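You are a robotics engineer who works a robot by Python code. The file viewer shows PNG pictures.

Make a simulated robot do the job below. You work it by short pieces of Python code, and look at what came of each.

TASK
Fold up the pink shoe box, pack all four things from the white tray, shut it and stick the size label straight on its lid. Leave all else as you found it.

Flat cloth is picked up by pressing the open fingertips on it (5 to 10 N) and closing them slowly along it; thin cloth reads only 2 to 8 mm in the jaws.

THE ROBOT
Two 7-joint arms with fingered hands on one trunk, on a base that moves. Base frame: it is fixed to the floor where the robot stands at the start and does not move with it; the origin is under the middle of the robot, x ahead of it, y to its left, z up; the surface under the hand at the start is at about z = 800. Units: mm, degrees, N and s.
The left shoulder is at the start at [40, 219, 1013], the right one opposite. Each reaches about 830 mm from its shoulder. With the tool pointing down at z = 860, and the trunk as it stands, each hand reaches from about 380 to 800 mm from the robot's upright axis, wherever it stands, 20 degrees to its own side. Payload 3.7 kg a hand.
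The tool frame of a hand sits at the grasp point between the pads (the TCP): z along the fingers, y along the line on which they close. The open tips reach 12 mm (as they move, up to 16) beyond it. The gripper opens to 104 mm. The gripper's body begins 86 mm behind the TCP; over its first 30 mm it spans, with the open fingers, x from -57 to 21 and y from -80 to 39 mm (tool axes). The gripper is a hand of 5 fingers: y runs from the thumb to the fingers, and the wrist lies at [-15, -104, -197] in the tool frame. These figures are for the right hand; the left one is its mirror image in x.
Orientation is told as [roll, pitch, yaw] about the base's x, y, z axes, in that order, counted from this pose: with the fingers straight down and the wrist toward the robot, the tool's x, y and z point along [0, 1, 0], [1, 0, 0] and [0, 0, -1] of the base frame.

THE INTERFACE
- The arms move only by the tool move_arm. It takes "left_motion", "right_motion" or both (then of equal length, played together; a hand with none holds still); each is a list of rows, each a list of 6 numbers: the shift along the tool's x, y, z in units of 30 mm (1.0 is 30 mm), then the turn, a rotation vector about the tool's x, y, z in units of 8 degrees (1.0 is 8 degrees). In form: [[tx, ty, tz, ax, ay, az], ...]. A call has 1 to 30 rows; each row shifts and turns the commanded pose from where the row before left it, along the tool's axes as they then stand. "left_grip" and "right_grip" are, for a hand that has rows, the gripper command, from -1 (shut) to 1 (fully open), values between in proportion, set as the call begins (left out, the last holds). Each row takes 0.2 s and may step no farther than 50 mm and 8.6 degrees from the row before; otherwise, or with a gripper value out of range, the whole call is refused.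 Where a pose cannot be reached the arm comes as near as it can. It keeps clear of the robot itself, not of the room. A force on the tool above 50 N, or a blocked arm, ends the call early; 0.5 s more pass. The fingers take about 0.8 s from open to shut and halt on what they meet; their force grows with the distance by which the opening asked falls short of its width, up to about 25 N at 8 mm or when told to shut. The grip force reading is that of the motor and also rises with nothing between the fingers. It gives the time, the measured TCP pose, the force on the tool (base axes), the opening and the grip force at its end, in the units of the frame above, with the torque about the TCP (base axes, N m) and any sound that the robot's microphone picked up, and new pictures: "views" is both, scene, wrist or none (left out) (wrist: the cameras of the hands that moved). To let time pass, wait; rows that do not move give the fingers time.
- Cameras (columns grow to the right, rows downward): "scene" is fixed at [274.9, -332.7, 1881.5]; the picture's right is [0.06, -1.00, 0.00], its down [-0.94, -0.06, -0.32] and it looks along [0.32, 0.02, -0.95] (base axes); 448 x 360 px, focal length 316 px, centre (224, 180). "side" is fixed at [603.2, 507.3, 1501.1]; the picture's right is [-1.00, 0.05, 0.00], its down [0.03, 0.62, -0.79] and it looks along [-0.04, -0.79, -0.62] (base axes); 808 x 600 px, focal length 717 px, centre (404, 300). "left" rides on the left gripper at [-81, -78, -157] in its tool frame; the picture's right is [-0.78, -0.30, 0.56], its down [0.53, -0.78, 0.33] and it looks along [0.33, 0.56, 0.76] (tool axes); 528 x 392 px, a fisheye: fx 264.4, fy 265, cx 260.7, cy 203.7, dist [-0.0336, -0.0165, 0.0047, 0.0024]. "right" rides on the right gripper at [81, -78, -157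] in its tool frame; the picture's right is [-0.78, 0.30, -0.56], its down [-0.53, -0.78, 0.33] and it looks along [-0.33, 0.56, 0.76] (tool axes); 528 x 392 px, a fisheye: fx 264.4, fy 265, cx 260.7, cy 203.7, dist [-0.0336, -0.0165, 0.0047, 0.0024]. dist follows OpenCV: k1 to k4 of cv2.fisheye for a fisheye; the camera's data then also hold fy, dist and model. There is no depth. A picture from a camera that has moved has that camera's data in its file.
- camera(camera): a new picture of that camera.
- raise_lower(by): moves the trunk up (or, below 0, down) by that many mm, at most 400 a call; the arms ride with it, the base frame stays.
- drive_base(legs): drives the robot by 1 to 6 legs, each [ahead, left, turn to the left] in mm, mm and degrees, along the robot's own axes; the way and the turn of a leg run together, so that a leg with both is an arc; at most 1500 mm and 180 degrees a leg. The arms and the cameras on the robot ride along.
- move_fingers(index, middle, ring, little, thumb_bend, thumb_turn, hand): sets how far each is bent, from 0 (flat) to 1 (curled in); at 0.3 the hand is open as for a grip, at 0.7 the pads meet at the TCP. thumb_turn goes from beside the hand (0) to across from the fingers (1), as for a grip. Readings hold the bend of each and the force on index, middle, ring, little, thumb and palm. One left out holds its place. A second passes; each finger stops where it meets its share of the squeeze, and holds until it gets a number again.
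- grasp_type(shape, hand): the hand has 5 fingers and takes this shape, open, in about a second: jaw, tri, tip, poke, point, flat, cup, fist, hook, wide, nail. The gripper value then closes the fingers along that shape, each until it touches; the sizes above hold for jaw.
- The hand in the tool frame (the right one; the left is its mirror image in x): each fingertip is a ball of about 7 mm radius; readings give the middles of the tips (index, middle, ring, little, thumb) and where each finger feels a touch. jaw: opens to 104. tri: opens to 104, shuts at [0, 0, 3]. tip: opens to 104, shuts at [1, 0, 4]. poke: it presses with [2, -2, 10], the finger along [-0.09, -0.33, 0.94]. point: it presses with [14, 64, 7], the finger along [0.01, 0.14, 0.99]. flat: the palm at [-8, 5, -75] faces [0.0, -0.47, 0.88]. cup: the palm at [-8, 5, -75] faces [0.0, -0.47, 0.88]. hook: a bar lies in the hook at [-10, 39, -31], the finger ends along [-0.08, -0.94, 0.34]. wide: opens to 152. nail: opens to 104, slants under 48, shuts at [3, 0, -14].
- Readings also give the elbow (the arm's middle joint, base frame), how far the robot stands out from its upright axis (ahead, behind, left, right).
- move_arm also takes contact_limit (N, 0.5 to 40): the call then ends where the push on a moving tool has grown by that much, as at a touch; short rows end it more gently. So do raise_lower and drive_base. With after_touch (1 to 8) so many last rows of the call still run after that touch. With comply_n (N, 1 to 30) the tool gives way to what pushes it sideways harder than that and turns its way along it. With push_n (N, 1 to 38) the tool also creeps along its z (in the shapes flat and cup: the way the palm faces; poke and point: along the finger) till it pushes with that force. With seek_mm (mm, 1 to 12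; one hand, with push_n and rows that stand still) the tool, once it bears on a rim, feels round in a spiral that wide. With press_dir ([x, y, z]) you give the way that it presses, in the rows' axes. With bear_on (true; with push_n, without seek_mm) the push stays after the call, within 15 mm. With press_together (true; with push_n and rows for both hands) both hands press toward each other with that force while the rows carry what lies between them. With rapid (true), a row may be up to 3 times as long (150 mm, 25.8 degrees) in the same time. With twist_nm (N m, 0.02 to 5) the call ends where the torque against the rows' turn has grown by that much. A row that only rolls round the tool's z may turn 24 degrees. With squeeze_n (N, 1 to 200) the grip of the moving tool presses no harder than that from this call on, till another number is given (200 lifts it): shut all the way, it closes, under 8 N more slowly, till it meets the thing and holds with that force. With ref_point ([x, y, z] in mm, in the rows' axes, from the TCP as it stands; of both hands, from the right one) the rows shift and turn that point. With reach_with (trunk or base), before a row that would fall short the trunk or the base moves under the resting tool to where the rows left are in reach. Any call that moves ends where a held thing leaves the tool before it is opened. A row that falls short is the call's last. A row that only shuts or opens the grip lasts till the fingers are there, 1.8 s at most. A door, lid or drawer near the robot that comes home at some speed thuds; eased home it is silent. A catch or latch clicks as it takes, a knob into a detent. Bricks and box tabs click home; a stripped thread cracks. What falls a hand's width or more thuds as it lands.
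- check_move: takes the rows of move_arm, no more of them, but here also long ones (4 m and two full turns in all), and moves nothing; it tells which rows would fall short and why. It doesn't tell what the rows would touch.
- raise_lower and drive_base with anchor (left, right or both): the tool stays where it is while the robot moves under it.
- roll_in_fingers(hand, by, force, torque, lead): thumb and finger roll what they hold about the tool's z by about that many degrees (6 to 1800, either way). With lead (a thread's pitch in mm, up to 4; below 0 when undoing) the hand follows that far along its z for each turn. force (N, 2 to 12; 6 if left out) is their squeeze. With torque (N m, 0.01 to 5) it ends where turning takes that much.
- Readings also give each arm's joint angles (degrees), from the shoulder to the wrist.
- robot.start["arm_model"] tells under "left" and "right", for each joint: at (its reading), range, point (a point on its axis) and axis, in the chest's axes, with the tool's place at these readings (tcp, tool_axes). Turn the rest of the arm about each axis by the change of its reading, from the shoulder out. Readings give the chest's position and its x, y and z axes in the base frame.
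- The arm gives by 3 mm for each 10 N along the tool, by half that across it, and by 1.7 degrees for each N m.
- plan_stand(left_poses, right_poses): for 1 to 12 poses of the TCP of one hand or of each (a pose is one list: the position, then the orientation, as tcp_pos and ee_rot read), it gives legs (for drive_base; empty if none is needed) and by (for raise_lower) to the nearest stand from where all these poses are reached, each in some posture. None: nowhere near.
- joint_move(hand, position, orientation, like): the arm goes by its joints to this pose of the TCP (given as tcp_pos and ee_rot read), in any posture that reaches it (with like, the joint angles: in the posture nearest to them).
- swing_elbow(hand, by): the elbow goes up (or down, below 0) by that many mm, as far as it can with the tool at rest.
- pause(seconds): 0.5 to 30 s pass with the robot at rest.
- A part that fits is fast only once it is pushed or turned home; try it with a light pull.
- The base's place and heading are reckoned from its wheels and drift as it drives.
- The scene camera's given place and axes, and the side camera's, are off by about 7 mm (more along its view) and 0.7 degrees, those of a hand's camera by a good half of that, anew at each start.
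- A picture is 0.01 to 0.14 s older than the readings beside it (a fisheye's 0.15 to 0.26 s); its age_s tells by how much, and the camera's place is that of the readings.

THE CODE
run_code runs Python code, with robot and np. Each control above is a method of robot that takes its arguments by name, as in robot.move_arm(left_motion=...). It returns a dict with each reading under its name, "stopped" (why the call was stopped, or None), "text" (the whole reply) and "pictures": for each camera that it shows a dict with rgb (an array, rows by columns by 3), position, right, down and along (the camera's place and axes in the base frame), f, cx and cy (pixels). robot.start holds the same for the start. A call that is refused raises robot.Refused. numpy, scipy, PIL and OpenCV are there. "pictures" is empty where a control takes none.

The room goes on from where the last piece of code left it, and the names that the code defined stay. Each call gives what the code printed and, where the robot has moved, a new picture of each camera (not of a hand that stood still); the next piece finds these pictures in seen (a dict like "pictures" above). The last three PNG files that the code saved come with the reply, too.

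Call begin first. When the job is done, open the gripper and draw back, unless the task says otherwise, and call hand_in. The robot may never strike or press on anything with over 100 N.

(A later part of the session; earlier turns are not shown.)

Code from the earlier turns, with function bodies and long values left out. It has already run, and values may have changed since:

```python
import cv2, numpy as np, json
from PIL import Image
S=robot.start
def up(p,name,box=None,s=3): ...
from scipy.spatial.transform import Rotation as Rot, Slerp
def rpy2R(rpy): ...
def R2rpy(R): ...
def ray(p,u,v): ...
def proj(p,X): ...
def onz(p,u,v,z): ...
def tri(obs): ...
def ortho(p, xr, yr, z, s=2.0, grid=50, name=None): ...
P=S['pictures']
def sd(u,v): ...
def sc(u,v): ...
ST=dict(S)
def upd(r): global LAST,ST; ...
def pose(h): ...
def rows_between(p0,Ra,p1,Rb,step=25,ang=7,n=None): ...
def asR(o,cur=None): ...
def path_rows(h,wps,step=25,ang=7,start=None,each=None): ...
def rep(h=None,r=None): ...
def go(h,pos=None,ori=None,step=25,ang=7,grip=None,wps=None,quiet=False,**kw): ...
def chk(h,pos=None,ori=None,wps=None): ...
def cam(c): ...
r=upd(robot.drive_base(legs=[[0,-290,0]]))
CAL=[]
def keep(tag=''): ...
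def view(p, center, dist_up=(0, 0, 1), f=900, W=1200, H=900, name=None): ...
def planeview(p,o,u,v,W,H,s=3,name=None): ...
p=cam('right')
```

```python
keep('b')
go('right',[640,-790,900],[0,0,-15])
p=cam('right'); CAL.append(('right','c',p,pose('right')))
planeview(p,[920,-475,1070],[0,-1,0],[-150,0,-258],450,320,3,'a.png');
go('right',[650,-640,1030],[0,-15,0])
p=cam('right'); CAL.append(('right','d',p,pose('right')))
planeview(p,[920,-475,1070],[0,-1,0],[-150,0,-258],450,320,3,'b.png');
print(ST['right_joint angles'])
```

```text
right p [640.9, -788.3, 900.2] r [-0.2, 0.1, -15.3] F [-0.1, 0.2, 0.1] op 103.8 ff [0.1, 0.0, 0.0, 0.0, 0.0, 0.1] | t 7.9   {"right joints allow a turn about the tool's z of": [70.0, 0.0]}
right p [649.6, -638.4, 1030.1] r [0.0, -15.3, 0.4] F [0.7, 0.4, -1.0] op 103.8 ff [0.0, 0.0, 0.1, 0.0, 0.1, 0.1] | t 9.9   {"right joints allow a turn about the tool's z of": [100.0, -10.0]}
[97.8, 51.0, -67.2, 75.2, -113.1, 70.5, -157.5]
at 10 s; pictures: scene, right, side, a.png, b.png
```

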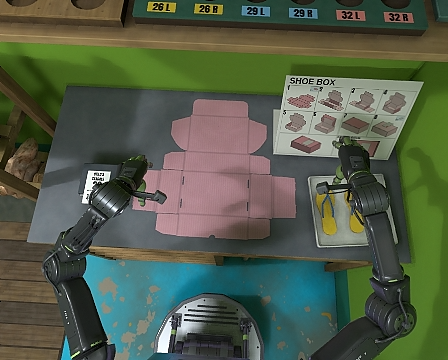

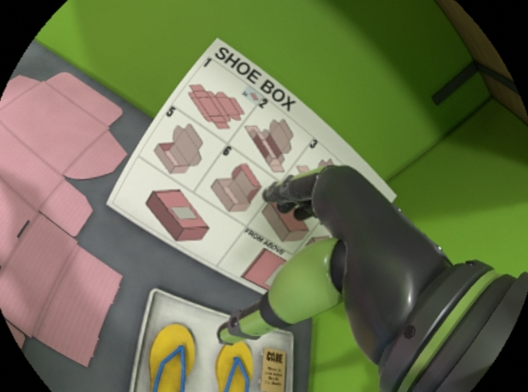

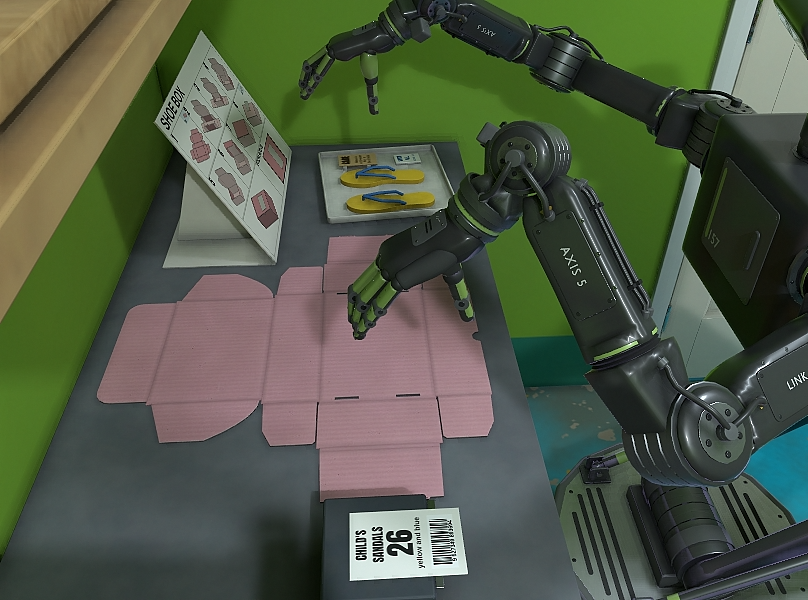

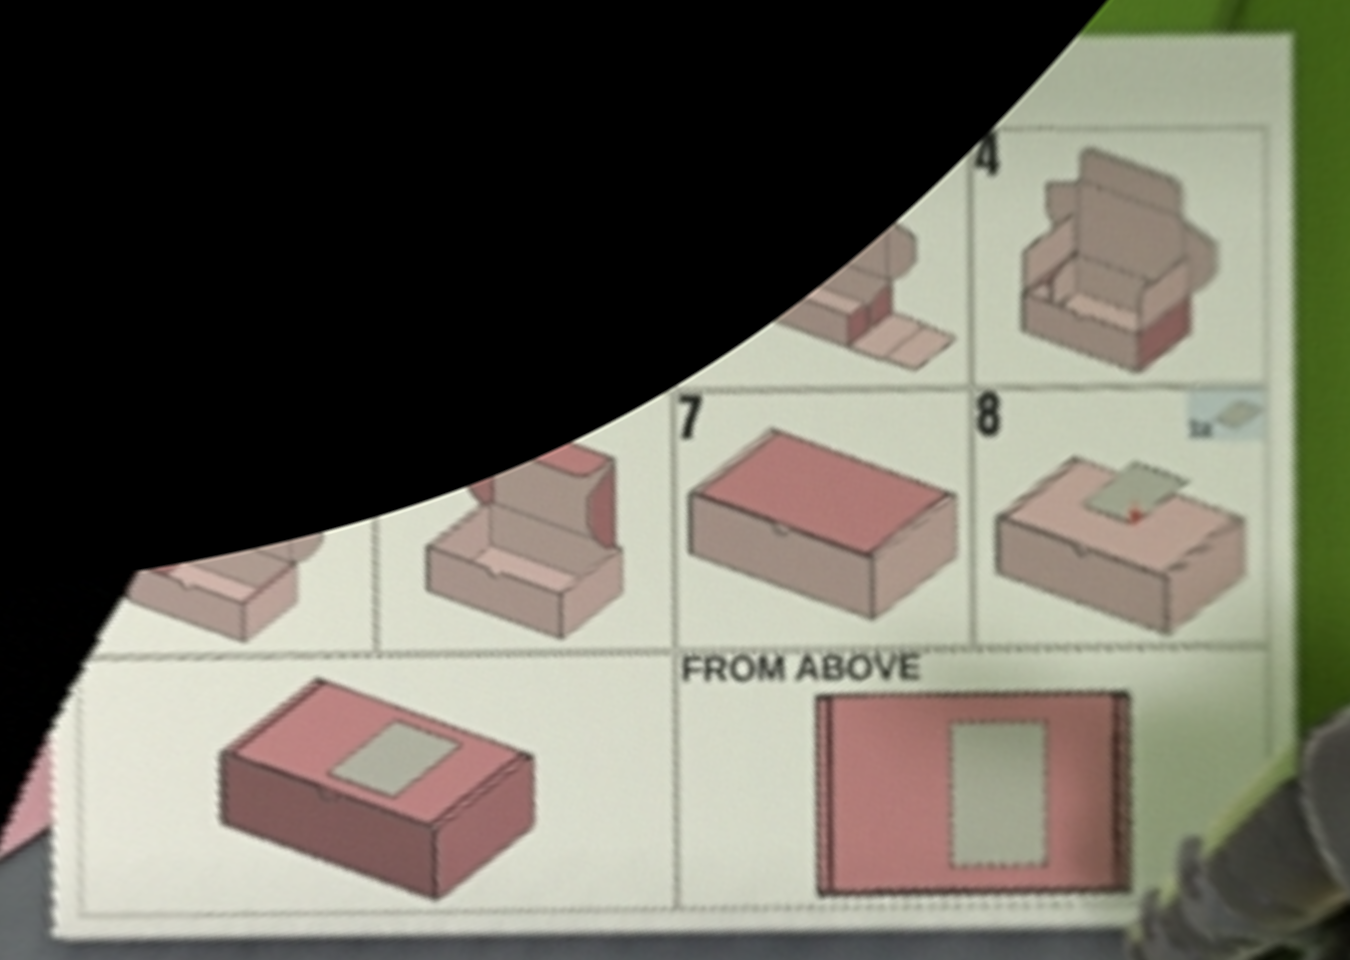

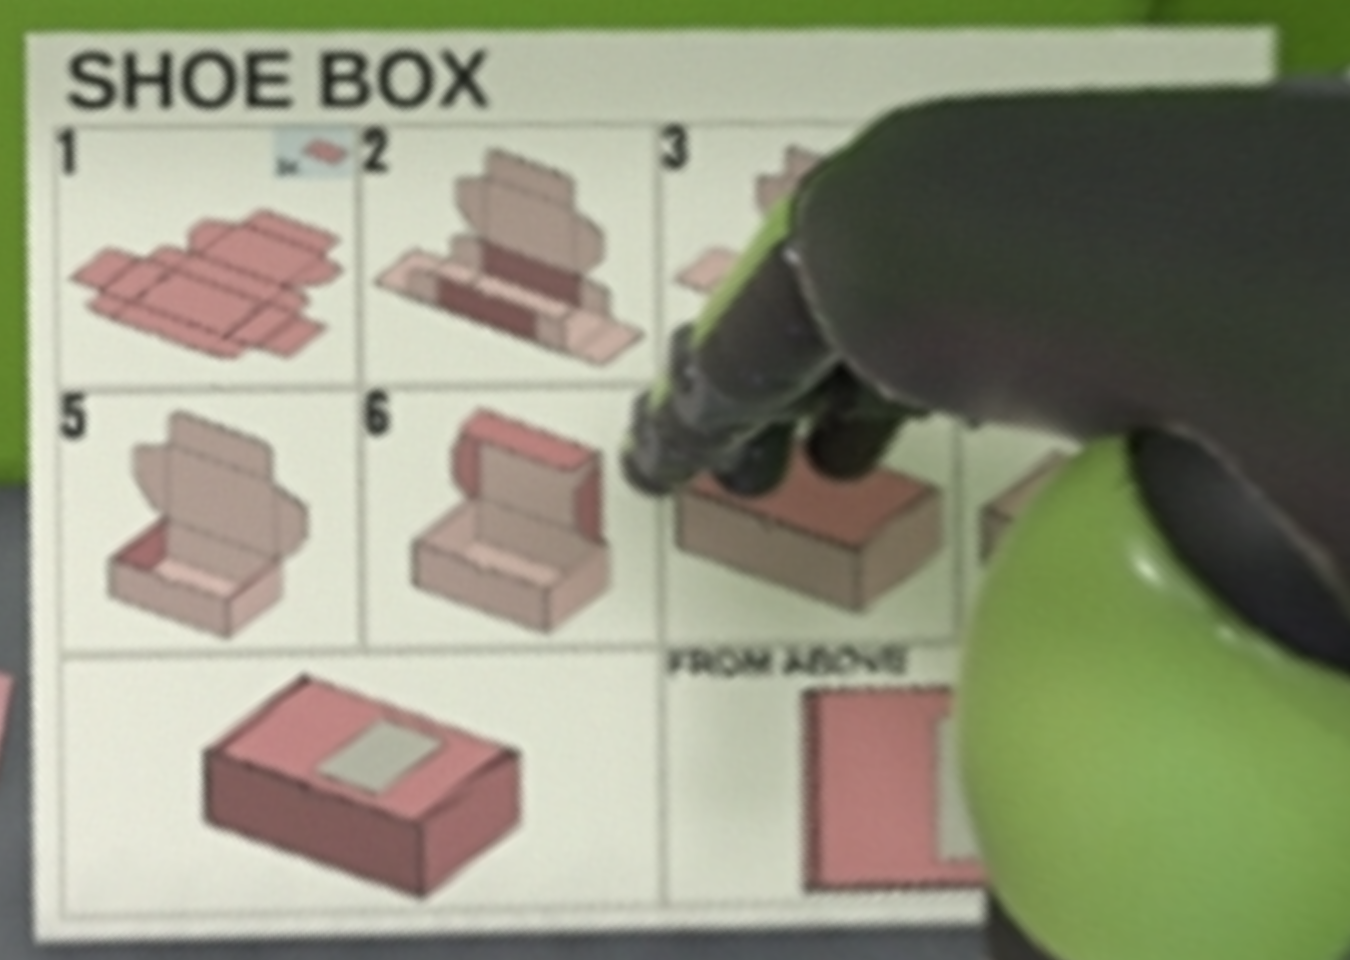

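```python
go('right',[560,-560,950],[0,0,0])
go('left',[560,-20,950],[0,0,0])
r=upd(robot.raise_lower(by=100)); rep()
def shot(h,tag=''):
    upd(robot.pause(seconds=0.5))
    p=cam(h); CAL.append((h,tag,p,pose(h))); return p
for pos,ori in [([560,-470,920],[0,0,0]),([600,-420,900],[0,0,40]),([620,-400,950],[-20,-10,20]),([560,-420,880],[15,-15,10]),([650,-450,900],[0,10,60])]:
    r=go('right',pos,ori); shot('right'); print(ST['right_joint angles'])
go('right',[560,-620,980],[0,0,0])
```

```text
right p [558.6, -560.1, 950.3] r [0.2, -0.1, 0.0] F [0.6, 0.2, 0.7] op 103.8 ff [0.1, 0.1, 0.0, 0.0, 0.0, 0.0] | t 11.6   {"right joints allow a turn about the tool's z of": [120.0, -20.0]}
left p [559.9, -20.7, 951.3] r [0.0, 0.2, 0.0] F [1.2, -0.6, 0.0] op 103.4 ff [0.1, 0.1, 0.0, 0.1, 0.1, 0.1] | t 13.3   {"left joints allow a turn about the tool's z of": [100.0, -120.0]}
left p [559.8, -20.3, 1050.7] r [0.0, 0.2, 0.1] F [-1.1, 0.5, -0.1] op 103.4 ff [0.0, 0.0, 0.1, 0.0, 0.0, 0.0] | right p [559.1, -560.1, 1048.7] r [0.2, 0.0, 0.0] F [-0.1, 0.6, 0.3] op 103.8 ff [0.1, 0.1, 0.0, 0.0, 0.1, 0.0] | t 15.2   
right p [559.8, -471.0, 921.7] r [-0.3, 0.0, -0.1] F [0.1, -0.2, -0.3] op 103.8 ff [0.0, 0.0, 0.1, 0.0, 0.0, 0.0] | t 17.5   {"right joints allow a turn about the tool's z of": [140.0, -30.0]}
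[82.3, 44.9, -78.7, 102.6, -125.6, 77.0, -121.0]
right p [599.2, -419.0, 898.4] r [0.0, -0.1, 39.2] F [1.1, -0.1, -0.5] op 103.8 ff [0.0, 0.1, 0.0, 0.0, 0.0, 0.0] | t 20.9   {"right joints allow a turn about the tool's z of": [140.0, 0.0]}
[94.0, 37.9, -100.4, 82.9, -90.9, 45.6, -172.1]
right p [620.4, -400.5, 951.0] r [-19.8, -9.8, 20.7] F [-0.2, 0.4, 0.5] op 103.8 ff [0.1, 0.1, 0.0, 0.0, 0.1, 0.0] | t 23.5   {"right joints allow a turn about the tool's z of": [130.0, -30.0]}
[102.4, 29.2, -106.7, 93.9, -130.6, 61.9, -124.8]
right p [560.9, -421.8, 879.6] r [14.9, -15.0, 10.0] F [-0.3, 0.2, 0.2] op 103.8 ff [0.1, 0.0, 0.0, 0.1, 0.0, 0.0] | t 25.6   {"right joints allow a turn about the tool's z of": [330.0, -30.0]}
[84.7, 51.4, -99.5, 108.2, -143.2, 38.8, -102.2]
right p [602.3, -435.0, 888.7] r [4.9, -4.5, 35.1] F [0.5, 0.4, -0.1] op 103.8 ff [0.0, 0.0, 0.0, 0.0, 0.0, 0.1] | t 27.6   {'right hand out of reach, approached as far as the arm can': 'row 5 (row 5: joint 7 at its end (1 is at the shoulder); short by 7.0 mm and 4.0 degrees)', "right joints allow a turn about the tool's z of": [150.0, 0.0]}
[93.2, 42.1, -101.7, 83.6, -87.0, 38.9, -172.0]
right p [562.8, -618.7, 978.1] r [0.4, 0.0, 0.0] F [0.0, 0.9, 0.4] op 103.8 ff [0.1, 0.0, 0.1, 0.0, 0.0, 0.1] | t 31.0   {"right joints allow a turn about the tool's z of": [140.0, -20.0]}
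at 31 s; pictures: scene, right, left, side
```

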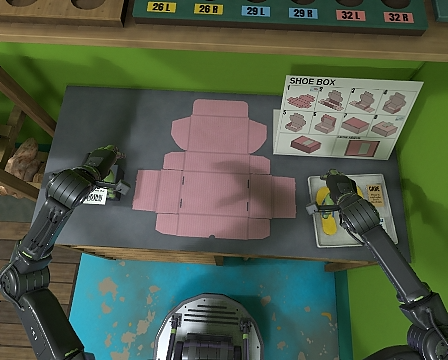

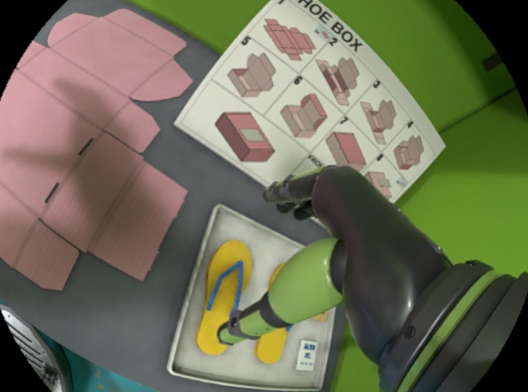

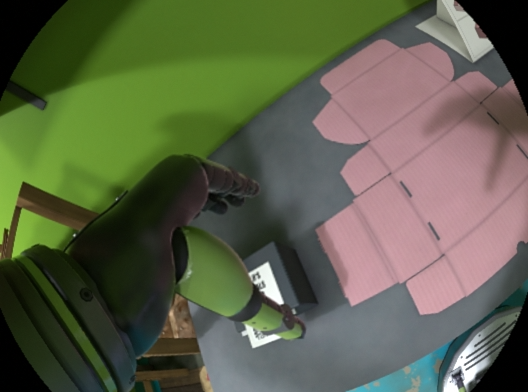

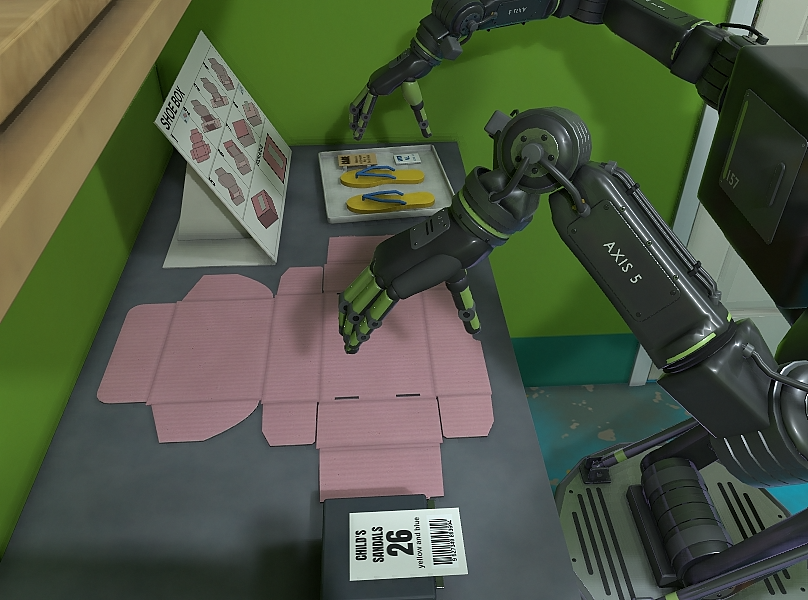

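```python
AM=S['arm_model']
def fk(h,q,chest=None,ax=None):
    m=AM[h];R=np.eye(3);t=np.zeros(3);pts=[]
    for i in range(7):
        a=np.array(m['axis'][i]);a=a/np.linalg.norm(a);p=np.array(m['point'][i])
        pts.append(R@p+t)
        Ri=Rot.from_rotvec(a*np.radians(q[i]-m['at'][i])).as_matrix()
        t=t+R@(p-Ri@p);R=R@Ri
    c=np.array(ST['chest position'] if chest is None else chest);A=np.array(ST['chest axes'] if ax is None else ax).T
    T=c+A@(R@np.array(m['tcp'])+t);Q=A@R@np.array(m['tool_axes']).T
    return T,Q,[c+A@x for x in pts]
for h in('left','right'):
    T,Q,pts=fk(h,ST[h+'_joint angles']);print(T,R2rpy(Q),ST[h+'_tcp_pos'],pts[3],ST[h+'_elbow'],ST[h+'_joint angles'])
go('right',[520,-560,1030],[0,0,0])
q=np.array(ST['right_joint angles']);q2=q.copy();q2[4]+=180;q2[5]*=-1;q2[6]+=180
print(q,q2,fk('right',q2)[0],R2rpy(fk('right',q2)[1]))
for s in np.linspace(0,1,9):
    T,Q,pts=fk('right',q+(q2-q)*s);print(T,R2rpy(Q))
```

```text
[ 558.2  -21.2 1052.2] [ 0.   0.1 -0.2] [560.6, -21.3, 1051.5] [ 269.5  142.7 1076.4] [270.1, 141.7, 1074.6] [77.8, 44.9, -44.8, 94.8, 58.2, -97.4, 33.7]
[ 561.2 -619.9  979.4] [ 0.4 -0.  -0.1] [562.8, -618.7, 978.1] [ 201.9 -780.9 1161.4] [200.7, -782.3, 1161.2] [108.9, 62.0, -103.5, 96.0, -102.9, 61.9, -141.1]
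right p [519.5, -563.1, 1030.9] r [-0.2, -0.2, -0.1] F [0.6, 0.3, -0.7] op 103.8 ff [0.1, 0.1, 0.0, 0.0, 0.1, 0.0] | t 32.4   {"right joints allow a turn about the tool's z of": [140.0, -30.0]}
[ 117.    60.2 -102.1  107.1 -101.8   72.  -130.3] [ 117.    60.2 -102.1  107.1   78.2  -72.    49.7] [ 518.1 -562.6 1032. ] [-0.2 -0.2 -0.1]
[ 518.1 -562.8 1031.9] [-0.2 -0.2 -0.1]
[ 502.  -450.2 1067.5] [39.2 11.6 -6.8]
[ 501.  -385.8 1152.9] [79.6 34.3 -4. ]
[ 530.2 -386.7 1240.6] [139.3  53.2  26.7]
[ 580.  -438.2 1282.8] [-150.5   41.4   70.2]
[ 622.7 -505.4 1259.3] [-109.4   11.    78.3]
[ 631.3 -555.3 1185.4] [-72.5 -15.3  62.4]
[ 594.1 -572.7 1097.8] [-29.7 -20.4  29.1]
[ 518.1 -562.6 1032. ] [-0.2 -0.2 -0.1]
at 32 s; pictures: scene, right, side
```

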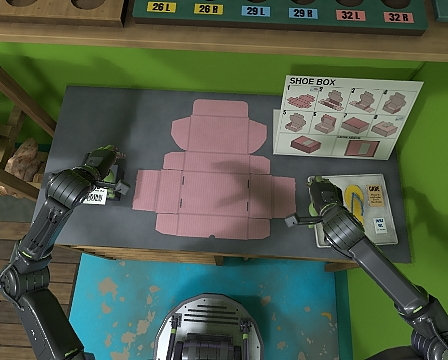

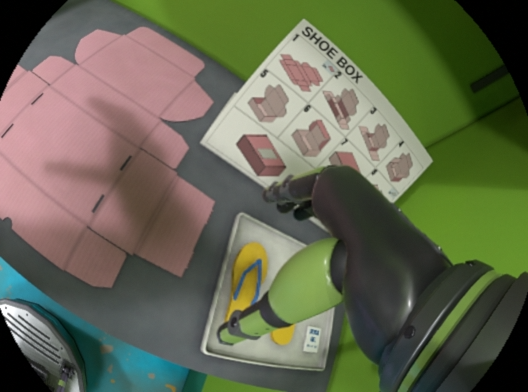

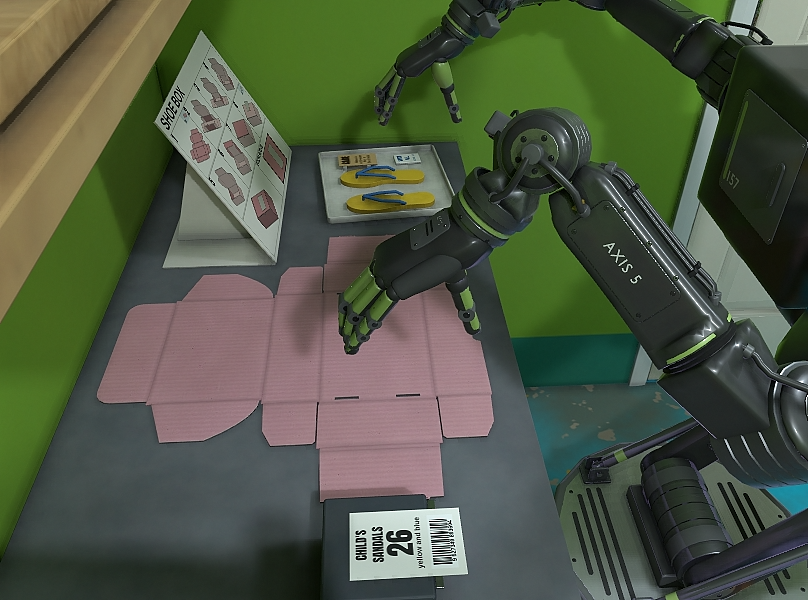

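```python
go('right',[500,-500,960],[0,0,0])
q=np.array(ST['right_joint angles']);q2=q.copy();q2[4]+=180;q2[5]*=-1;q2[6]+=180
print(q,q2)
try:
    r=upd(robot.joint_move(hand='right',position=[500,-500,1000],orientation=[0,0,0],like=[float(x) for x in q2])); print(r['text'])
except robot.Refused as e: print('REF',e)
```

```text
right p [498.7, -498.6, 959.4] r [0.4, 0.0, 0.0] F [0.3, 0.3, 0.0] op 103.8 ff [0.0, 0.1, 0.0, 0.0, 0.0, 0.0] | t 34.1   {"right joints allow a turn about the tool's z of": [310.0, -40.0]}
[ 109.4   55.2 -104.5  116.7 -113.4   69.5 -112.3] [ 109.4   55.2 -104.5  116.7   66.6  -69.5   67.7]
clock: 38.8
left_tcp_pos: [560.6, -20.9, 1051.5]
left_ee_rot: [0.0, 0.1, 0.0]
left_force: [-0.6, 0.1, 0.7]
left_torque: [0.02, 0.0, -0.02]
left_opening: 103.4
left_gripper_force: 0.0
left_shape: jaw
left_bend: [0.3, 0.3, 0.3, 0.3, 0.3, 0.97]
left_finger forces: [0.0, 0.0, 0.1, 0.0, 0.0, 0.0]
left_fingertips: [[-6.2, 58.6, 2.5], [10.7, 60.1, 3.3], [27.6, 59.8, 0.6], [43.1, 56.8, -19.2], [0.8, -58.7, 1.7]]
left_joint angles: [77.5, 45.0, -44.8, 95.0, 58.1, -97.2, 33.8]
left_elbow: [266.5, 142.0, 1077.8]
right_tcp_pos: [499.8, -500.6, 1001.2]
right_ee_rot: [0.1, 0.1, 0.2]
right_force: [0.6, -0.3, 0.0]
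right_torque: [0.03, 0.01, -0.04]
right_opening: 103.8
right_gripper_force: 0.1
right_shape: jaw
right_bend: [0.3, 0.3, 0.3, 0.3, 0.3, 0.97]
right_finger forces: [0.0, 0.0, 0.0, 0.0, 0.0, 0.1]
right_fingertips: [[6.1, 57.9, 3.0], [-10.4, 59.4, 3.8], [-28.1, 59.5, -0.1], [-43.0, 56.6, -18.9], [0.2, -59.0, 2.0]]
right_joint angles: [109.4, 55.3, -97.3, 114.8, 71.2, -74.8, 62.9]
right_elbow: [231.2, -759.3, 1177.7]
trunk travel left (down, up): [-350.0, 122.0]
robot x, y, heading: [3.0, -288.3, 0.5]
stands out: [638.0, 372.0, 513.0, 536.0]
chest position: [2.2, -291.4, 1115.0]
chest axes: [[1.0, 0.0067, -0.0021], [-0.0067, 1.0, 0.0], [0.0021, 0.0, 1.0]]
at 39 s; pictures: scene, right, side
```

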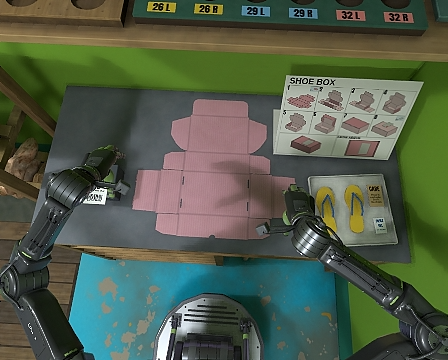

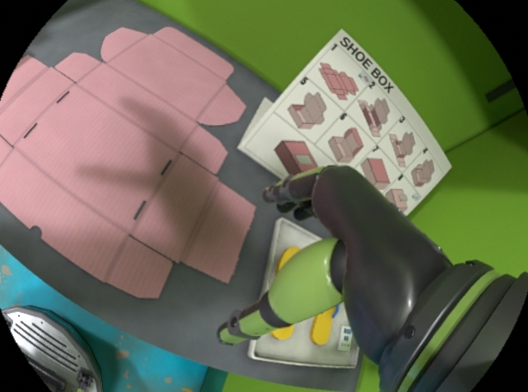

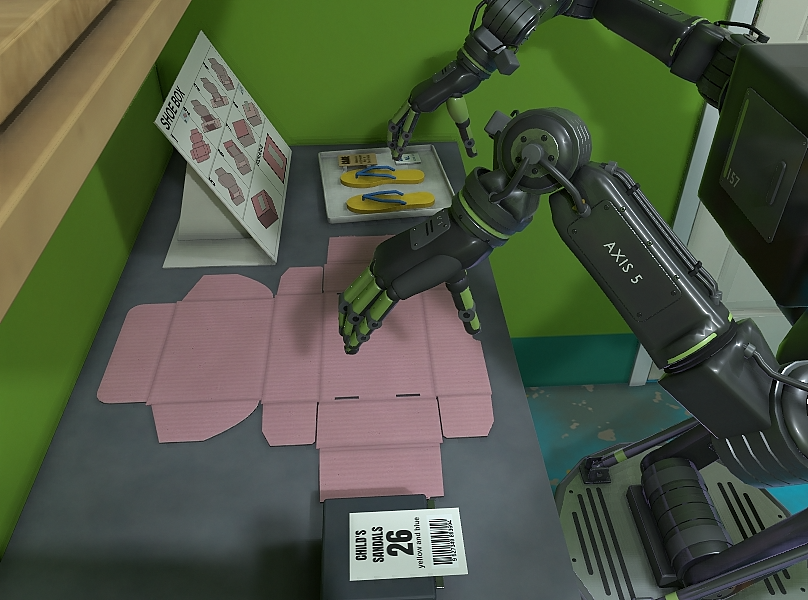

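```python
for pos,ori in [([650,-430,900],[0,0,60]),([620,-380,920],[0,0,85])]:
    r=go('right',pos,ori); shot('right'); print(ST['right_joint angles'])
go('right',[540,-640,1000],[0,0,0])
for pos,ori in [([560,-110,930],[0,0,0]),([600,-160,900],[0,0,-40]),([620,-180,950],[20,-10,-20]),([560,-160,890],[-15,-15,-10]),([650,-150,900],[0,0,-60]),([620,-200,920],[0,0,-85])]:
    r=go('left',pos,ori); shot('left'); print(ST['left_joint angles'])
go('left',[520,40,1020],[0,0,0])
PS=cam('side');PC=cam('scene')
ims=[ortho(c[2],(400,1000),(-600,20),802,0.7,grid=0) for c in CAL]
print([(c[0],c[1]) for c in CAL])
while len(ims)%5: ims.append(ims[0]*0)
Image.fromarray(np.vstack([np.hstack(ims[i:i+5]) for i in range(0,len(ims),5)])).save('a.png')
```

```text
right p [651.5, -429.3, 900.0] r [0.0, 0.2, 59.9] F [-0.1, 0.7, 0.9] op 103.8 ff [0.0, 0.0, 0.0, 0.0, 0.1, 0.0] | t 41.2   {"right joints allow a turn about the tool's z of": [140.0, -20.0]}
[86.7, 26.3, -85.3, 50.6, 108.8, -61.0, -41.4]
right p [619.8, -379.8, 919.5] r [-0.1, 0.0, 84.7] F [0.3, -0.1, 0.7] op 103.8 ff [0.0, 0.1, 0.1, 0.0, 0.1, 0.1] | t 43.7   {"right joints allow a turn about the tool's z of": [170.0, -10.0]}
[88.2, 18.8, -82.9, 43.5, 116.6, -74.9, -63.4]
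right p [540.3, -639.4, 999.7] r [0.2, -0.1, 0.0] F [-0.8, 1.0, -0.7] op 103.8 ff [0.1, 0.0, 0.1, 0.0, 0.0, 0.0] | t 47.8   {"right joints allow a turn about the tool's z of": [140.0, -110.0]}
left p [559.9, -109.1, 932.2] r [0.1, 0.2, 0.1] F [0.1, 0.1, 0.0] op 103.4 ff [0.1, 0.1, 0.1, 0.0, 0.0, 0.0] | t 49.7   {"left joints allow a turn about the tool's z of": [130.0, -140.0]}
[64.9, 37.5, -52.1, 101.7, 44.7, -90.2, 47.0]
left p [600.1, -161.4, 898.9] r [-0.1, -0.1, -40.2] F [-0.3, 0.2, 0.0] op 103.8 ff [0.1, 0.1, 0.1, 0.0, 0.0, 0.0] | t 51.8   {"left joints allow a turn about the tool's z of": [70.0, -140.0]}
[65.5, 30.8, -52.2, 81.0, 65.2, -72.1, -1.6]
left p [618.6, -178.3, 950.2] r [20.0, -9.9, -20.2] F [-0.3, -0.4, 0.2] op 103.8 ff [0.1, 0.0, 0.1, 0.0, 0.0, 0.0] | t 54.2   {"left joints allow a turn about the tool's z of": [110.0, -100.0]}
[71.1, 25.6, -62.0, 93.7, 30.2, -82.1, 30.3]
left p [559.1, -160.9, 887.1] r [-15.1, -15.3, -9.9] F [0.6, -0.2, 0.0] op 103.8 ff [0.0, 0.0, 0.0, 0.0, 0.1, 0.0] | t 56.2   {"left joints allow a turn about the tool's z of": [190.0, -140.0]}
[48.0, 42.6, -48.0, 108.1, 40.2, -58.8, 46.1]
left p [650.1, -149.7, 900.9] r [0.1, -0.1, -59.9] F [0.2, 0.7, -0.2] op 103.8 ff [0.1, 0.1, 0.1, 0.0, 0.0, 0.0] | t 58.8   {"left joints allow a turn about the tool's z of": [20.0, -140.0]}
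[75.4, 21.4, -54.9, 49.2, 83.6, -73.5, -41.0]
left p [619.2, -198.2, 921.0] r [0.1, 0.2, -85.3] F [-0.2, 0.3, -1.2] op 103.8 ff [0.1, 0.0, 0.0, 0.0, 0.0, 0.0] | t 60.6   {"left joints allow a turn about the tool's z of": [10.0, -170.0]}
[79.2, 13.6, -53.4, 41.2, 89.8, -86.2, -62.6]
left p [520.6, 38.4, 1020.4] r [-0.1, -0.2, 0.0] F [0.2, 0.0, 0.8] op 103.8 ff [0.1, 0.0, 0.0, 0.0, 0.0, 0.0] | t 64.8   {"left joints allow a turn about the tool's z of": [110.0, -140.0]}
[('left', 'a'), ('right', 'a'), ('left', 'b'), ('right', 'b'), ('right', 'c'), ('right', 'd'), ('right', ''), ('right', ''), ('right', ''), ('right', ''), ('right', ''), ('right', ''), ('right', ''), ('left', ''), ('left', ''), ('left', ''), ('left', ''), ('left', ''), ('left', '')]
at 65 s; pictures: scene, right, left, side
```

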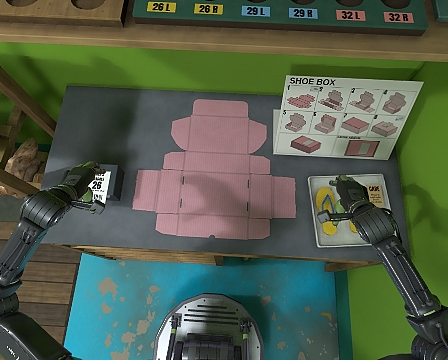

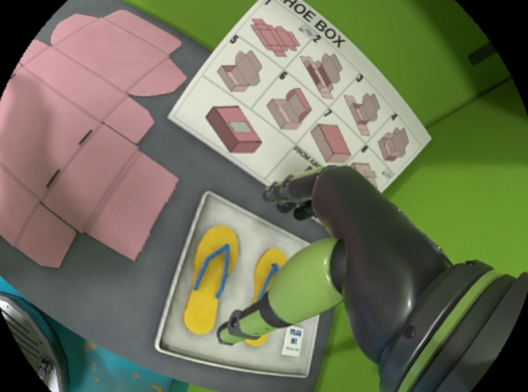

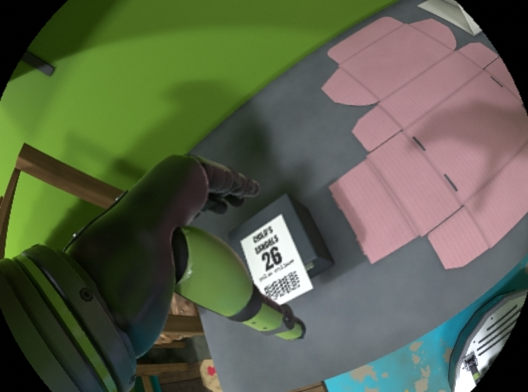

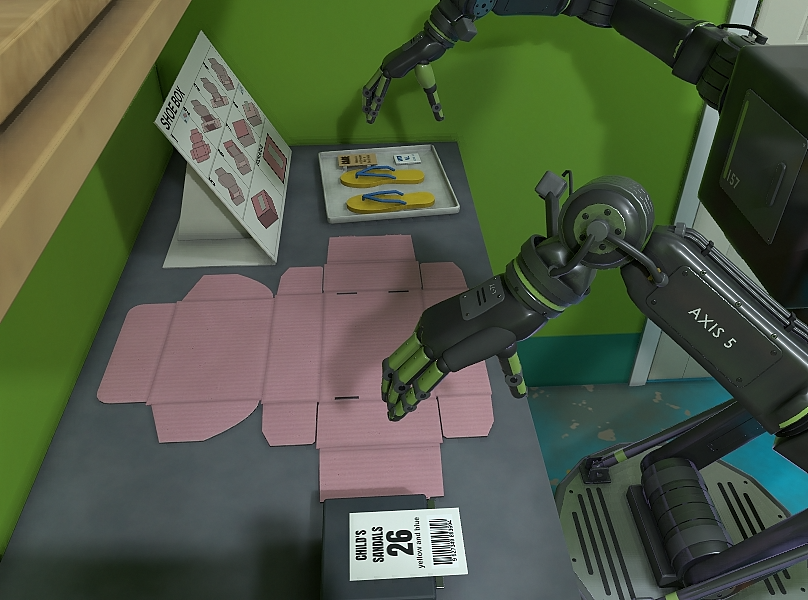

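View /workdir/runs/start0/a.png

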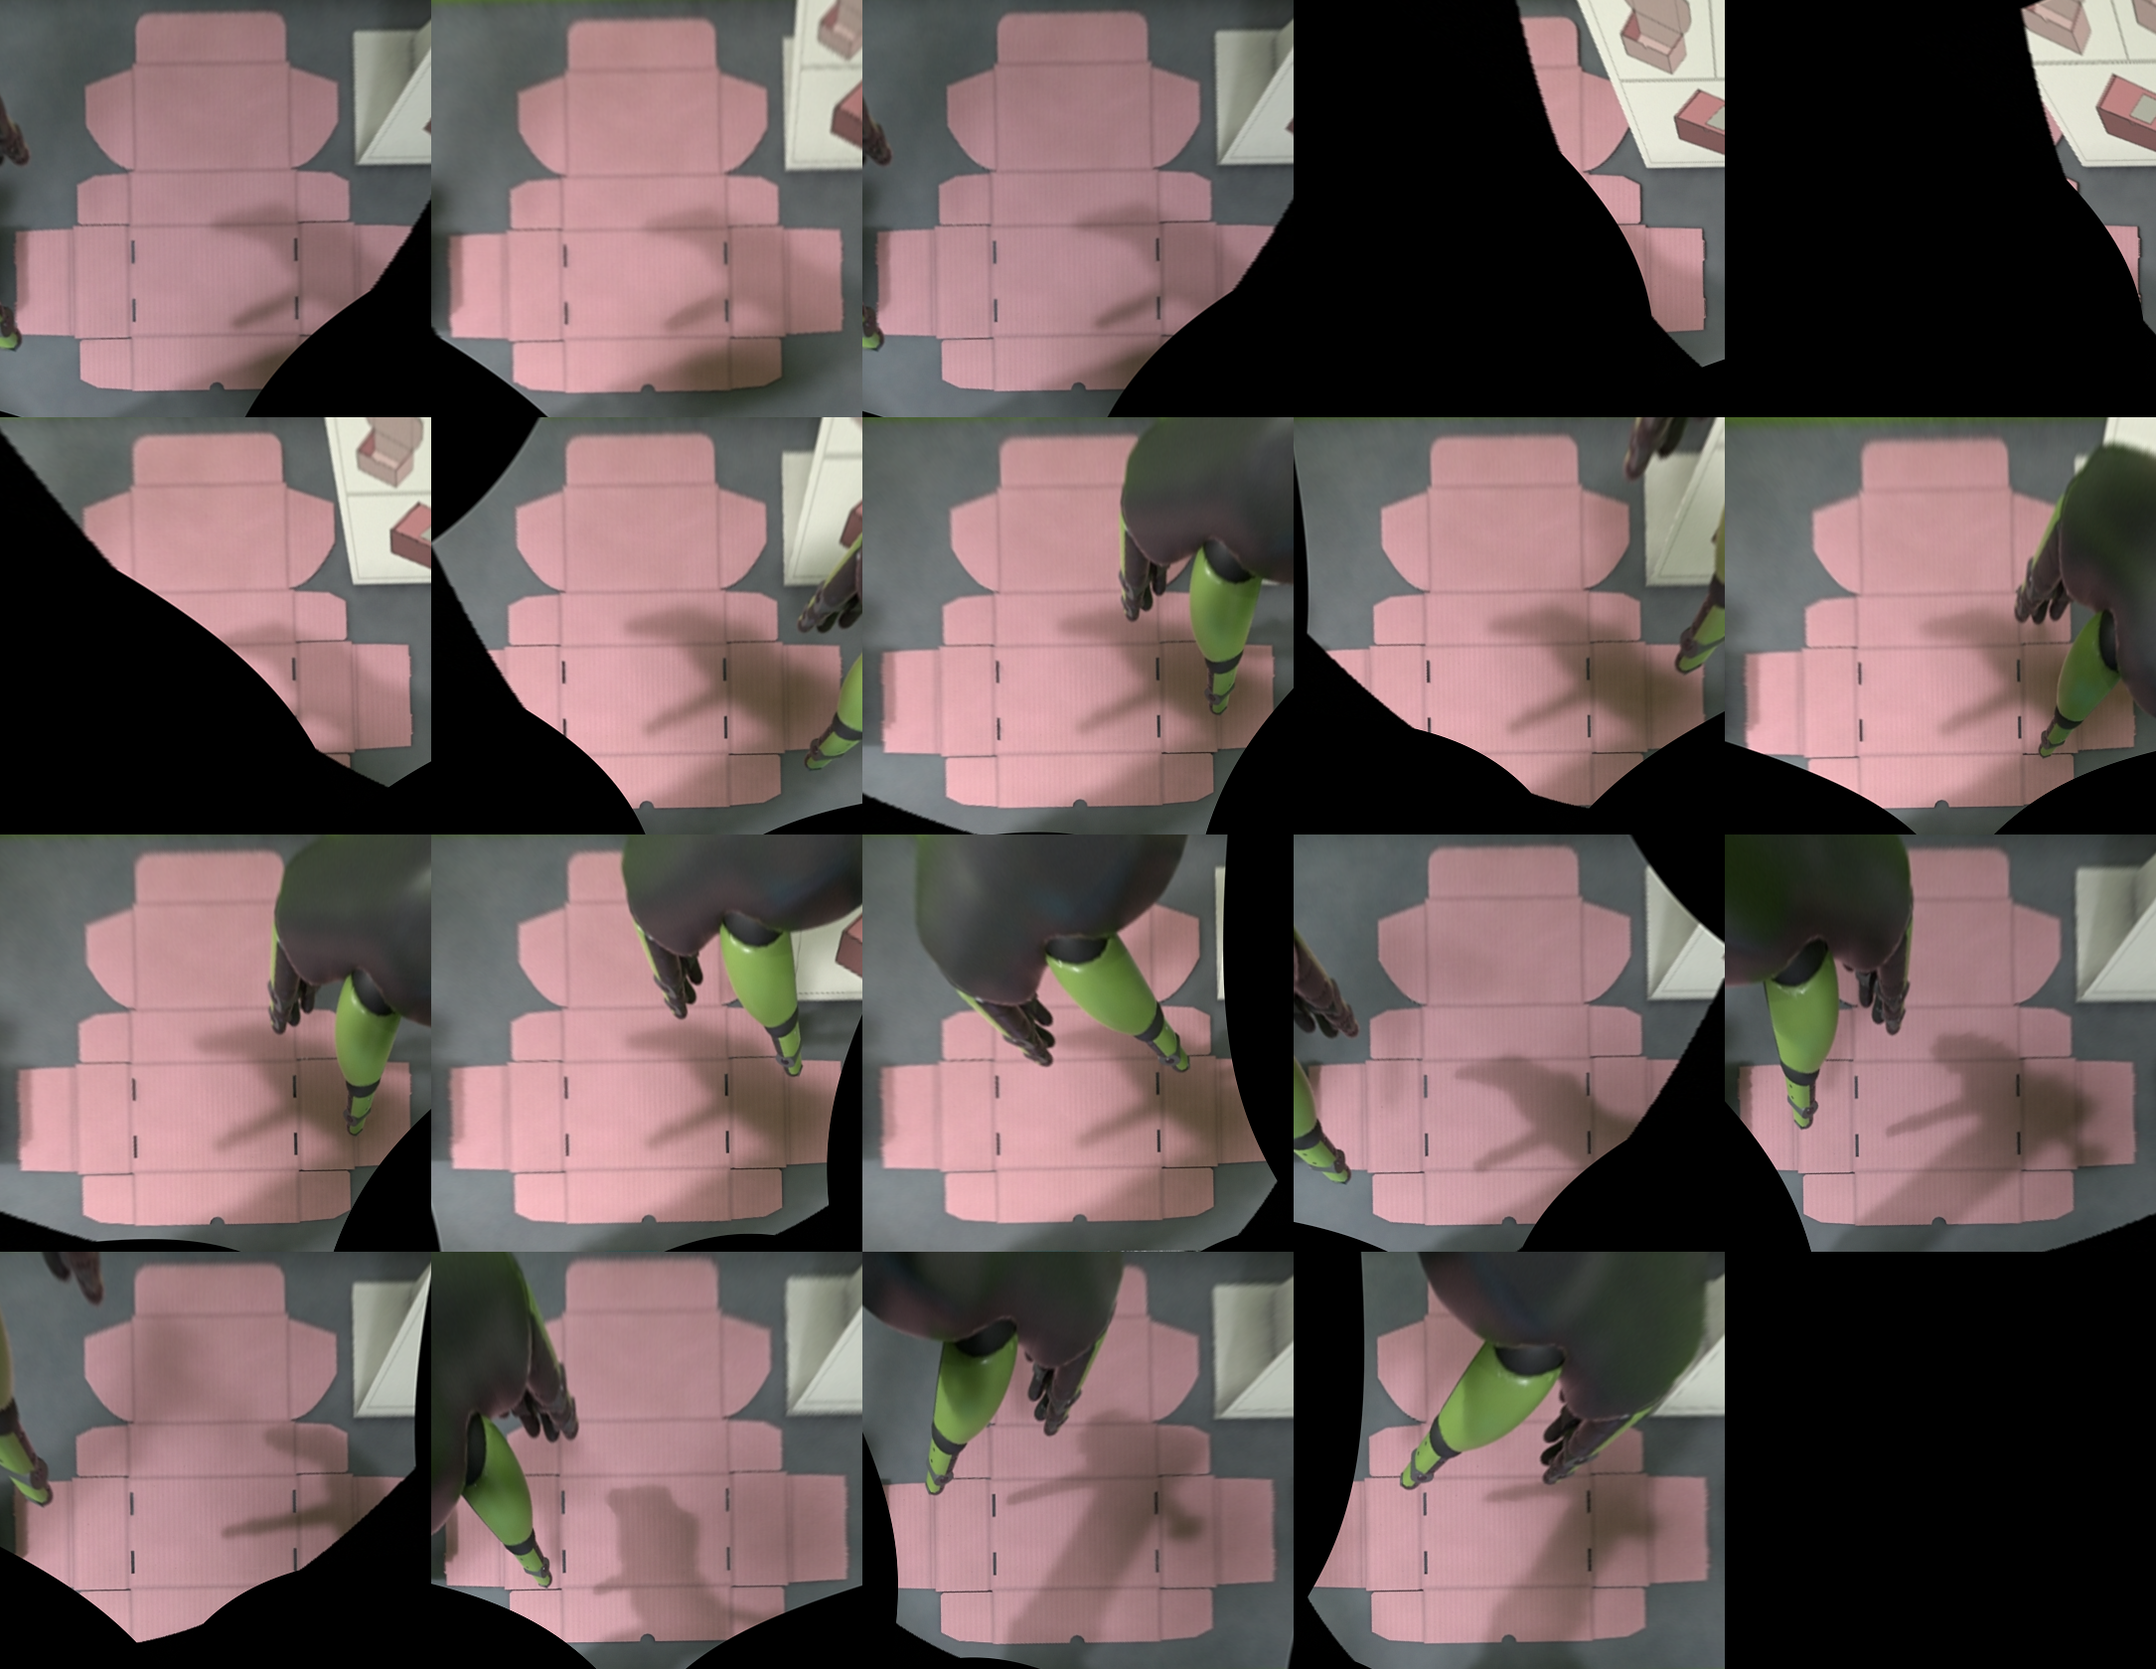

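```python
from scipy.optimize import least_squares
feat=np.array([(647,-176),(564,-177),(650,-408),(567,-409),(458,-293),(675,-11),(682,-575),(538,-576),(742,-97),(747,-485),(471,-487),(882,-110),(888,-470),(912,-178),(915,-401),(763,-176),(765,-405),(685,-93),(688,-489),(529,-490),(524,-95),(530,-14),(465,-103),(975,-188),(978,-390)],float)-np.array([6,-3])
def patch(p,c,half,s=2,z=802):
    xs=c[0]+np.arange(half,-half-1e-6,-1/s); ys=c[1]+np.arange(half,-half-1e-6,-1/s)
    Y,X=np.meshgrid(ys,xs); uv=proj(p,np.stack([X.ravel(),Y.ravel(),np.full(X.size,z)],-1)).reshape(X.shape+(2,)).astype(np.float32)
    H,W=p['rgb'].shape[:2]
    ok=uv[...,0].min()>1 and uv[...,1].min()>1 and uv[...,0].max()<W-2 and uv[...,1].max()<H-2
    im=cv2.remap(p['rgb'],uv[...,0],uv[...,1],cv2.INTER_CUBIC).astype(np.float32)
    g=np.log(im[...,0]+20); g=cv2.GaussianBlur(g,(0,0),2)-cv2.GaussianBlur(g,(0,0),10)
    return g,ok
views=[(c[0],c[2]) for i,c in enumerate(CAL) if i not in(2,)]+[('side',PS),('side',S['pictures']['side']),('scene',PC)]
ref=CAL[1][2]; obs=[]
for j,c in enumerate(feat):
    T,ok=patch(ref,c,30); T=T[20:-20,20:-20]
    for i,(nm,p) in enumerate(views):
        g,ok=patch(p,c,42)
        if not patch(p,c,24)[1]: continue
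        m=cv2.matchTemplate(g,T,cv2.TM_CCOEFF_NORMED);_,mx,_,(u,v)=cv2.minMaxLoc(m)
        if mx<0.8 or not(0<u<m.shape[1]-1 and 0<v<m.shape[0]-1): continue
        du=(m[v,u-1]-m[v,u+1])/(2*(m[v,u-1]-2*m[v,u]+m[v,u+1]));dv=(m[v-1,u]-m[v+1,u])/(2*(m[v-1,u]-2*m[v,u]+m[v+1,u]))
        c0=(m.shape[0]-1)/2
        X=[c[0]-(v+dv-c0)/2,c[1]-(u+du-c0)/2,802]
        obs.append((i,j,proj(p,X)[0]))
print(len(obs),np.bincount([o[0] for o in obs]))
names=['left','right','side','scene']
def fixp(p,d):
    M=np.array([p['right'],p['down'],p['along']],float).T
    U,_,Vt=np.linalg.svd(M);M=U@Vt
    M2=M@Rot.from_rotvec(np.radians(d[3:6])).as_matrix()
    q=dict(p);q['position']=np.array(p['position'])+M@d[:3];q['right'],q['down'],q['along']=M2.T
    return q
nv=len(views)
def res(x):
    D=x[:24].reshape(4,6);z=x[24];F=x[25:25+2*len(feat)].reshape(-1,2);E=x[25+2*len(feat):].reshape(nv,6)
    ps=[fixp(p,D[names.index(nm)]+(E[i] if nm in('left','right') else 0)) for i,(nm,p) in enumerate(views)]
    r=[]
    for i in range(nv):
        o=[ob for ob in obs if ob[0]==i]
        if o: r.append(((proj(ps[i],[[*F[ob[1]],z] for ob in o])-np.array([ob[2] for ob in o]))/0.5).ravel())
    sig=np.array([[3,3,3,.4,.4,.4]]*2+[[7,7,10,.7,.7,.7]]*2)
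    return np.concatenate(r+[(D/sig).ravel(),(E/np.array([.7,.7,.7,.1,.1,.1])).ravel()])
x0=np.concatenate([np.zeros(24),[802],feat.ravel(),np.zeros(6*nv)])
sol=least_squares(res,x0,loss='soft_l1')
DC=dict(zip(names,sol.x[:24].reshape(4,6)))
with np.printoptions(precision=2): print(DC,sol.x[24],np.median(np.abs(sol.fun))*0.5, np.abs(sol.x[25+2*len(feat):].reshape(nv,6)).mean(0))
def C(name,p=None):
    if p is None: p=cam(name)
    return fixp(p,DC[name])
```

```text
306 [19 23  5  1 12 17 15 15 15 15 16 12 17 16 15 15 16 12 14 14 22]
{'left': array([-0.95,  1.13,  1.79, -0.07, -0.  , -0.13]), 'right': array([ 1.62, -4.58, -1.4 , -0.06,  0.01, -0.02]), 'side': array([ 11.54,   0.29, -14.66,  -0.17,  -0.12,  -0.38]), 'scene': array([ 2.35, -1.48,  9.09,  0.14,  0.17, -0.48])} 802.4804578578147 0.08560424801460442 [0.24 0.2  0.44 0.04 0.03 0.03]
at 65 s; pictures: none, as the robot has not moved
```

```python
ortho(C('side',PS),(410,1000),(-600,20),802.5,2.0,name='a.png')
ortho(C('right',CAL[7][2]),(500,700),(-300,0),802.5,4.5,grid=20,name='b.png')
ortho(C('left',CAL[16][2]),(500,700),(-590,-290),802.5,4.5,grid=20,name='c.png');
```

```text
at 65 s; pictures: a.png, b.png, c.png
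```

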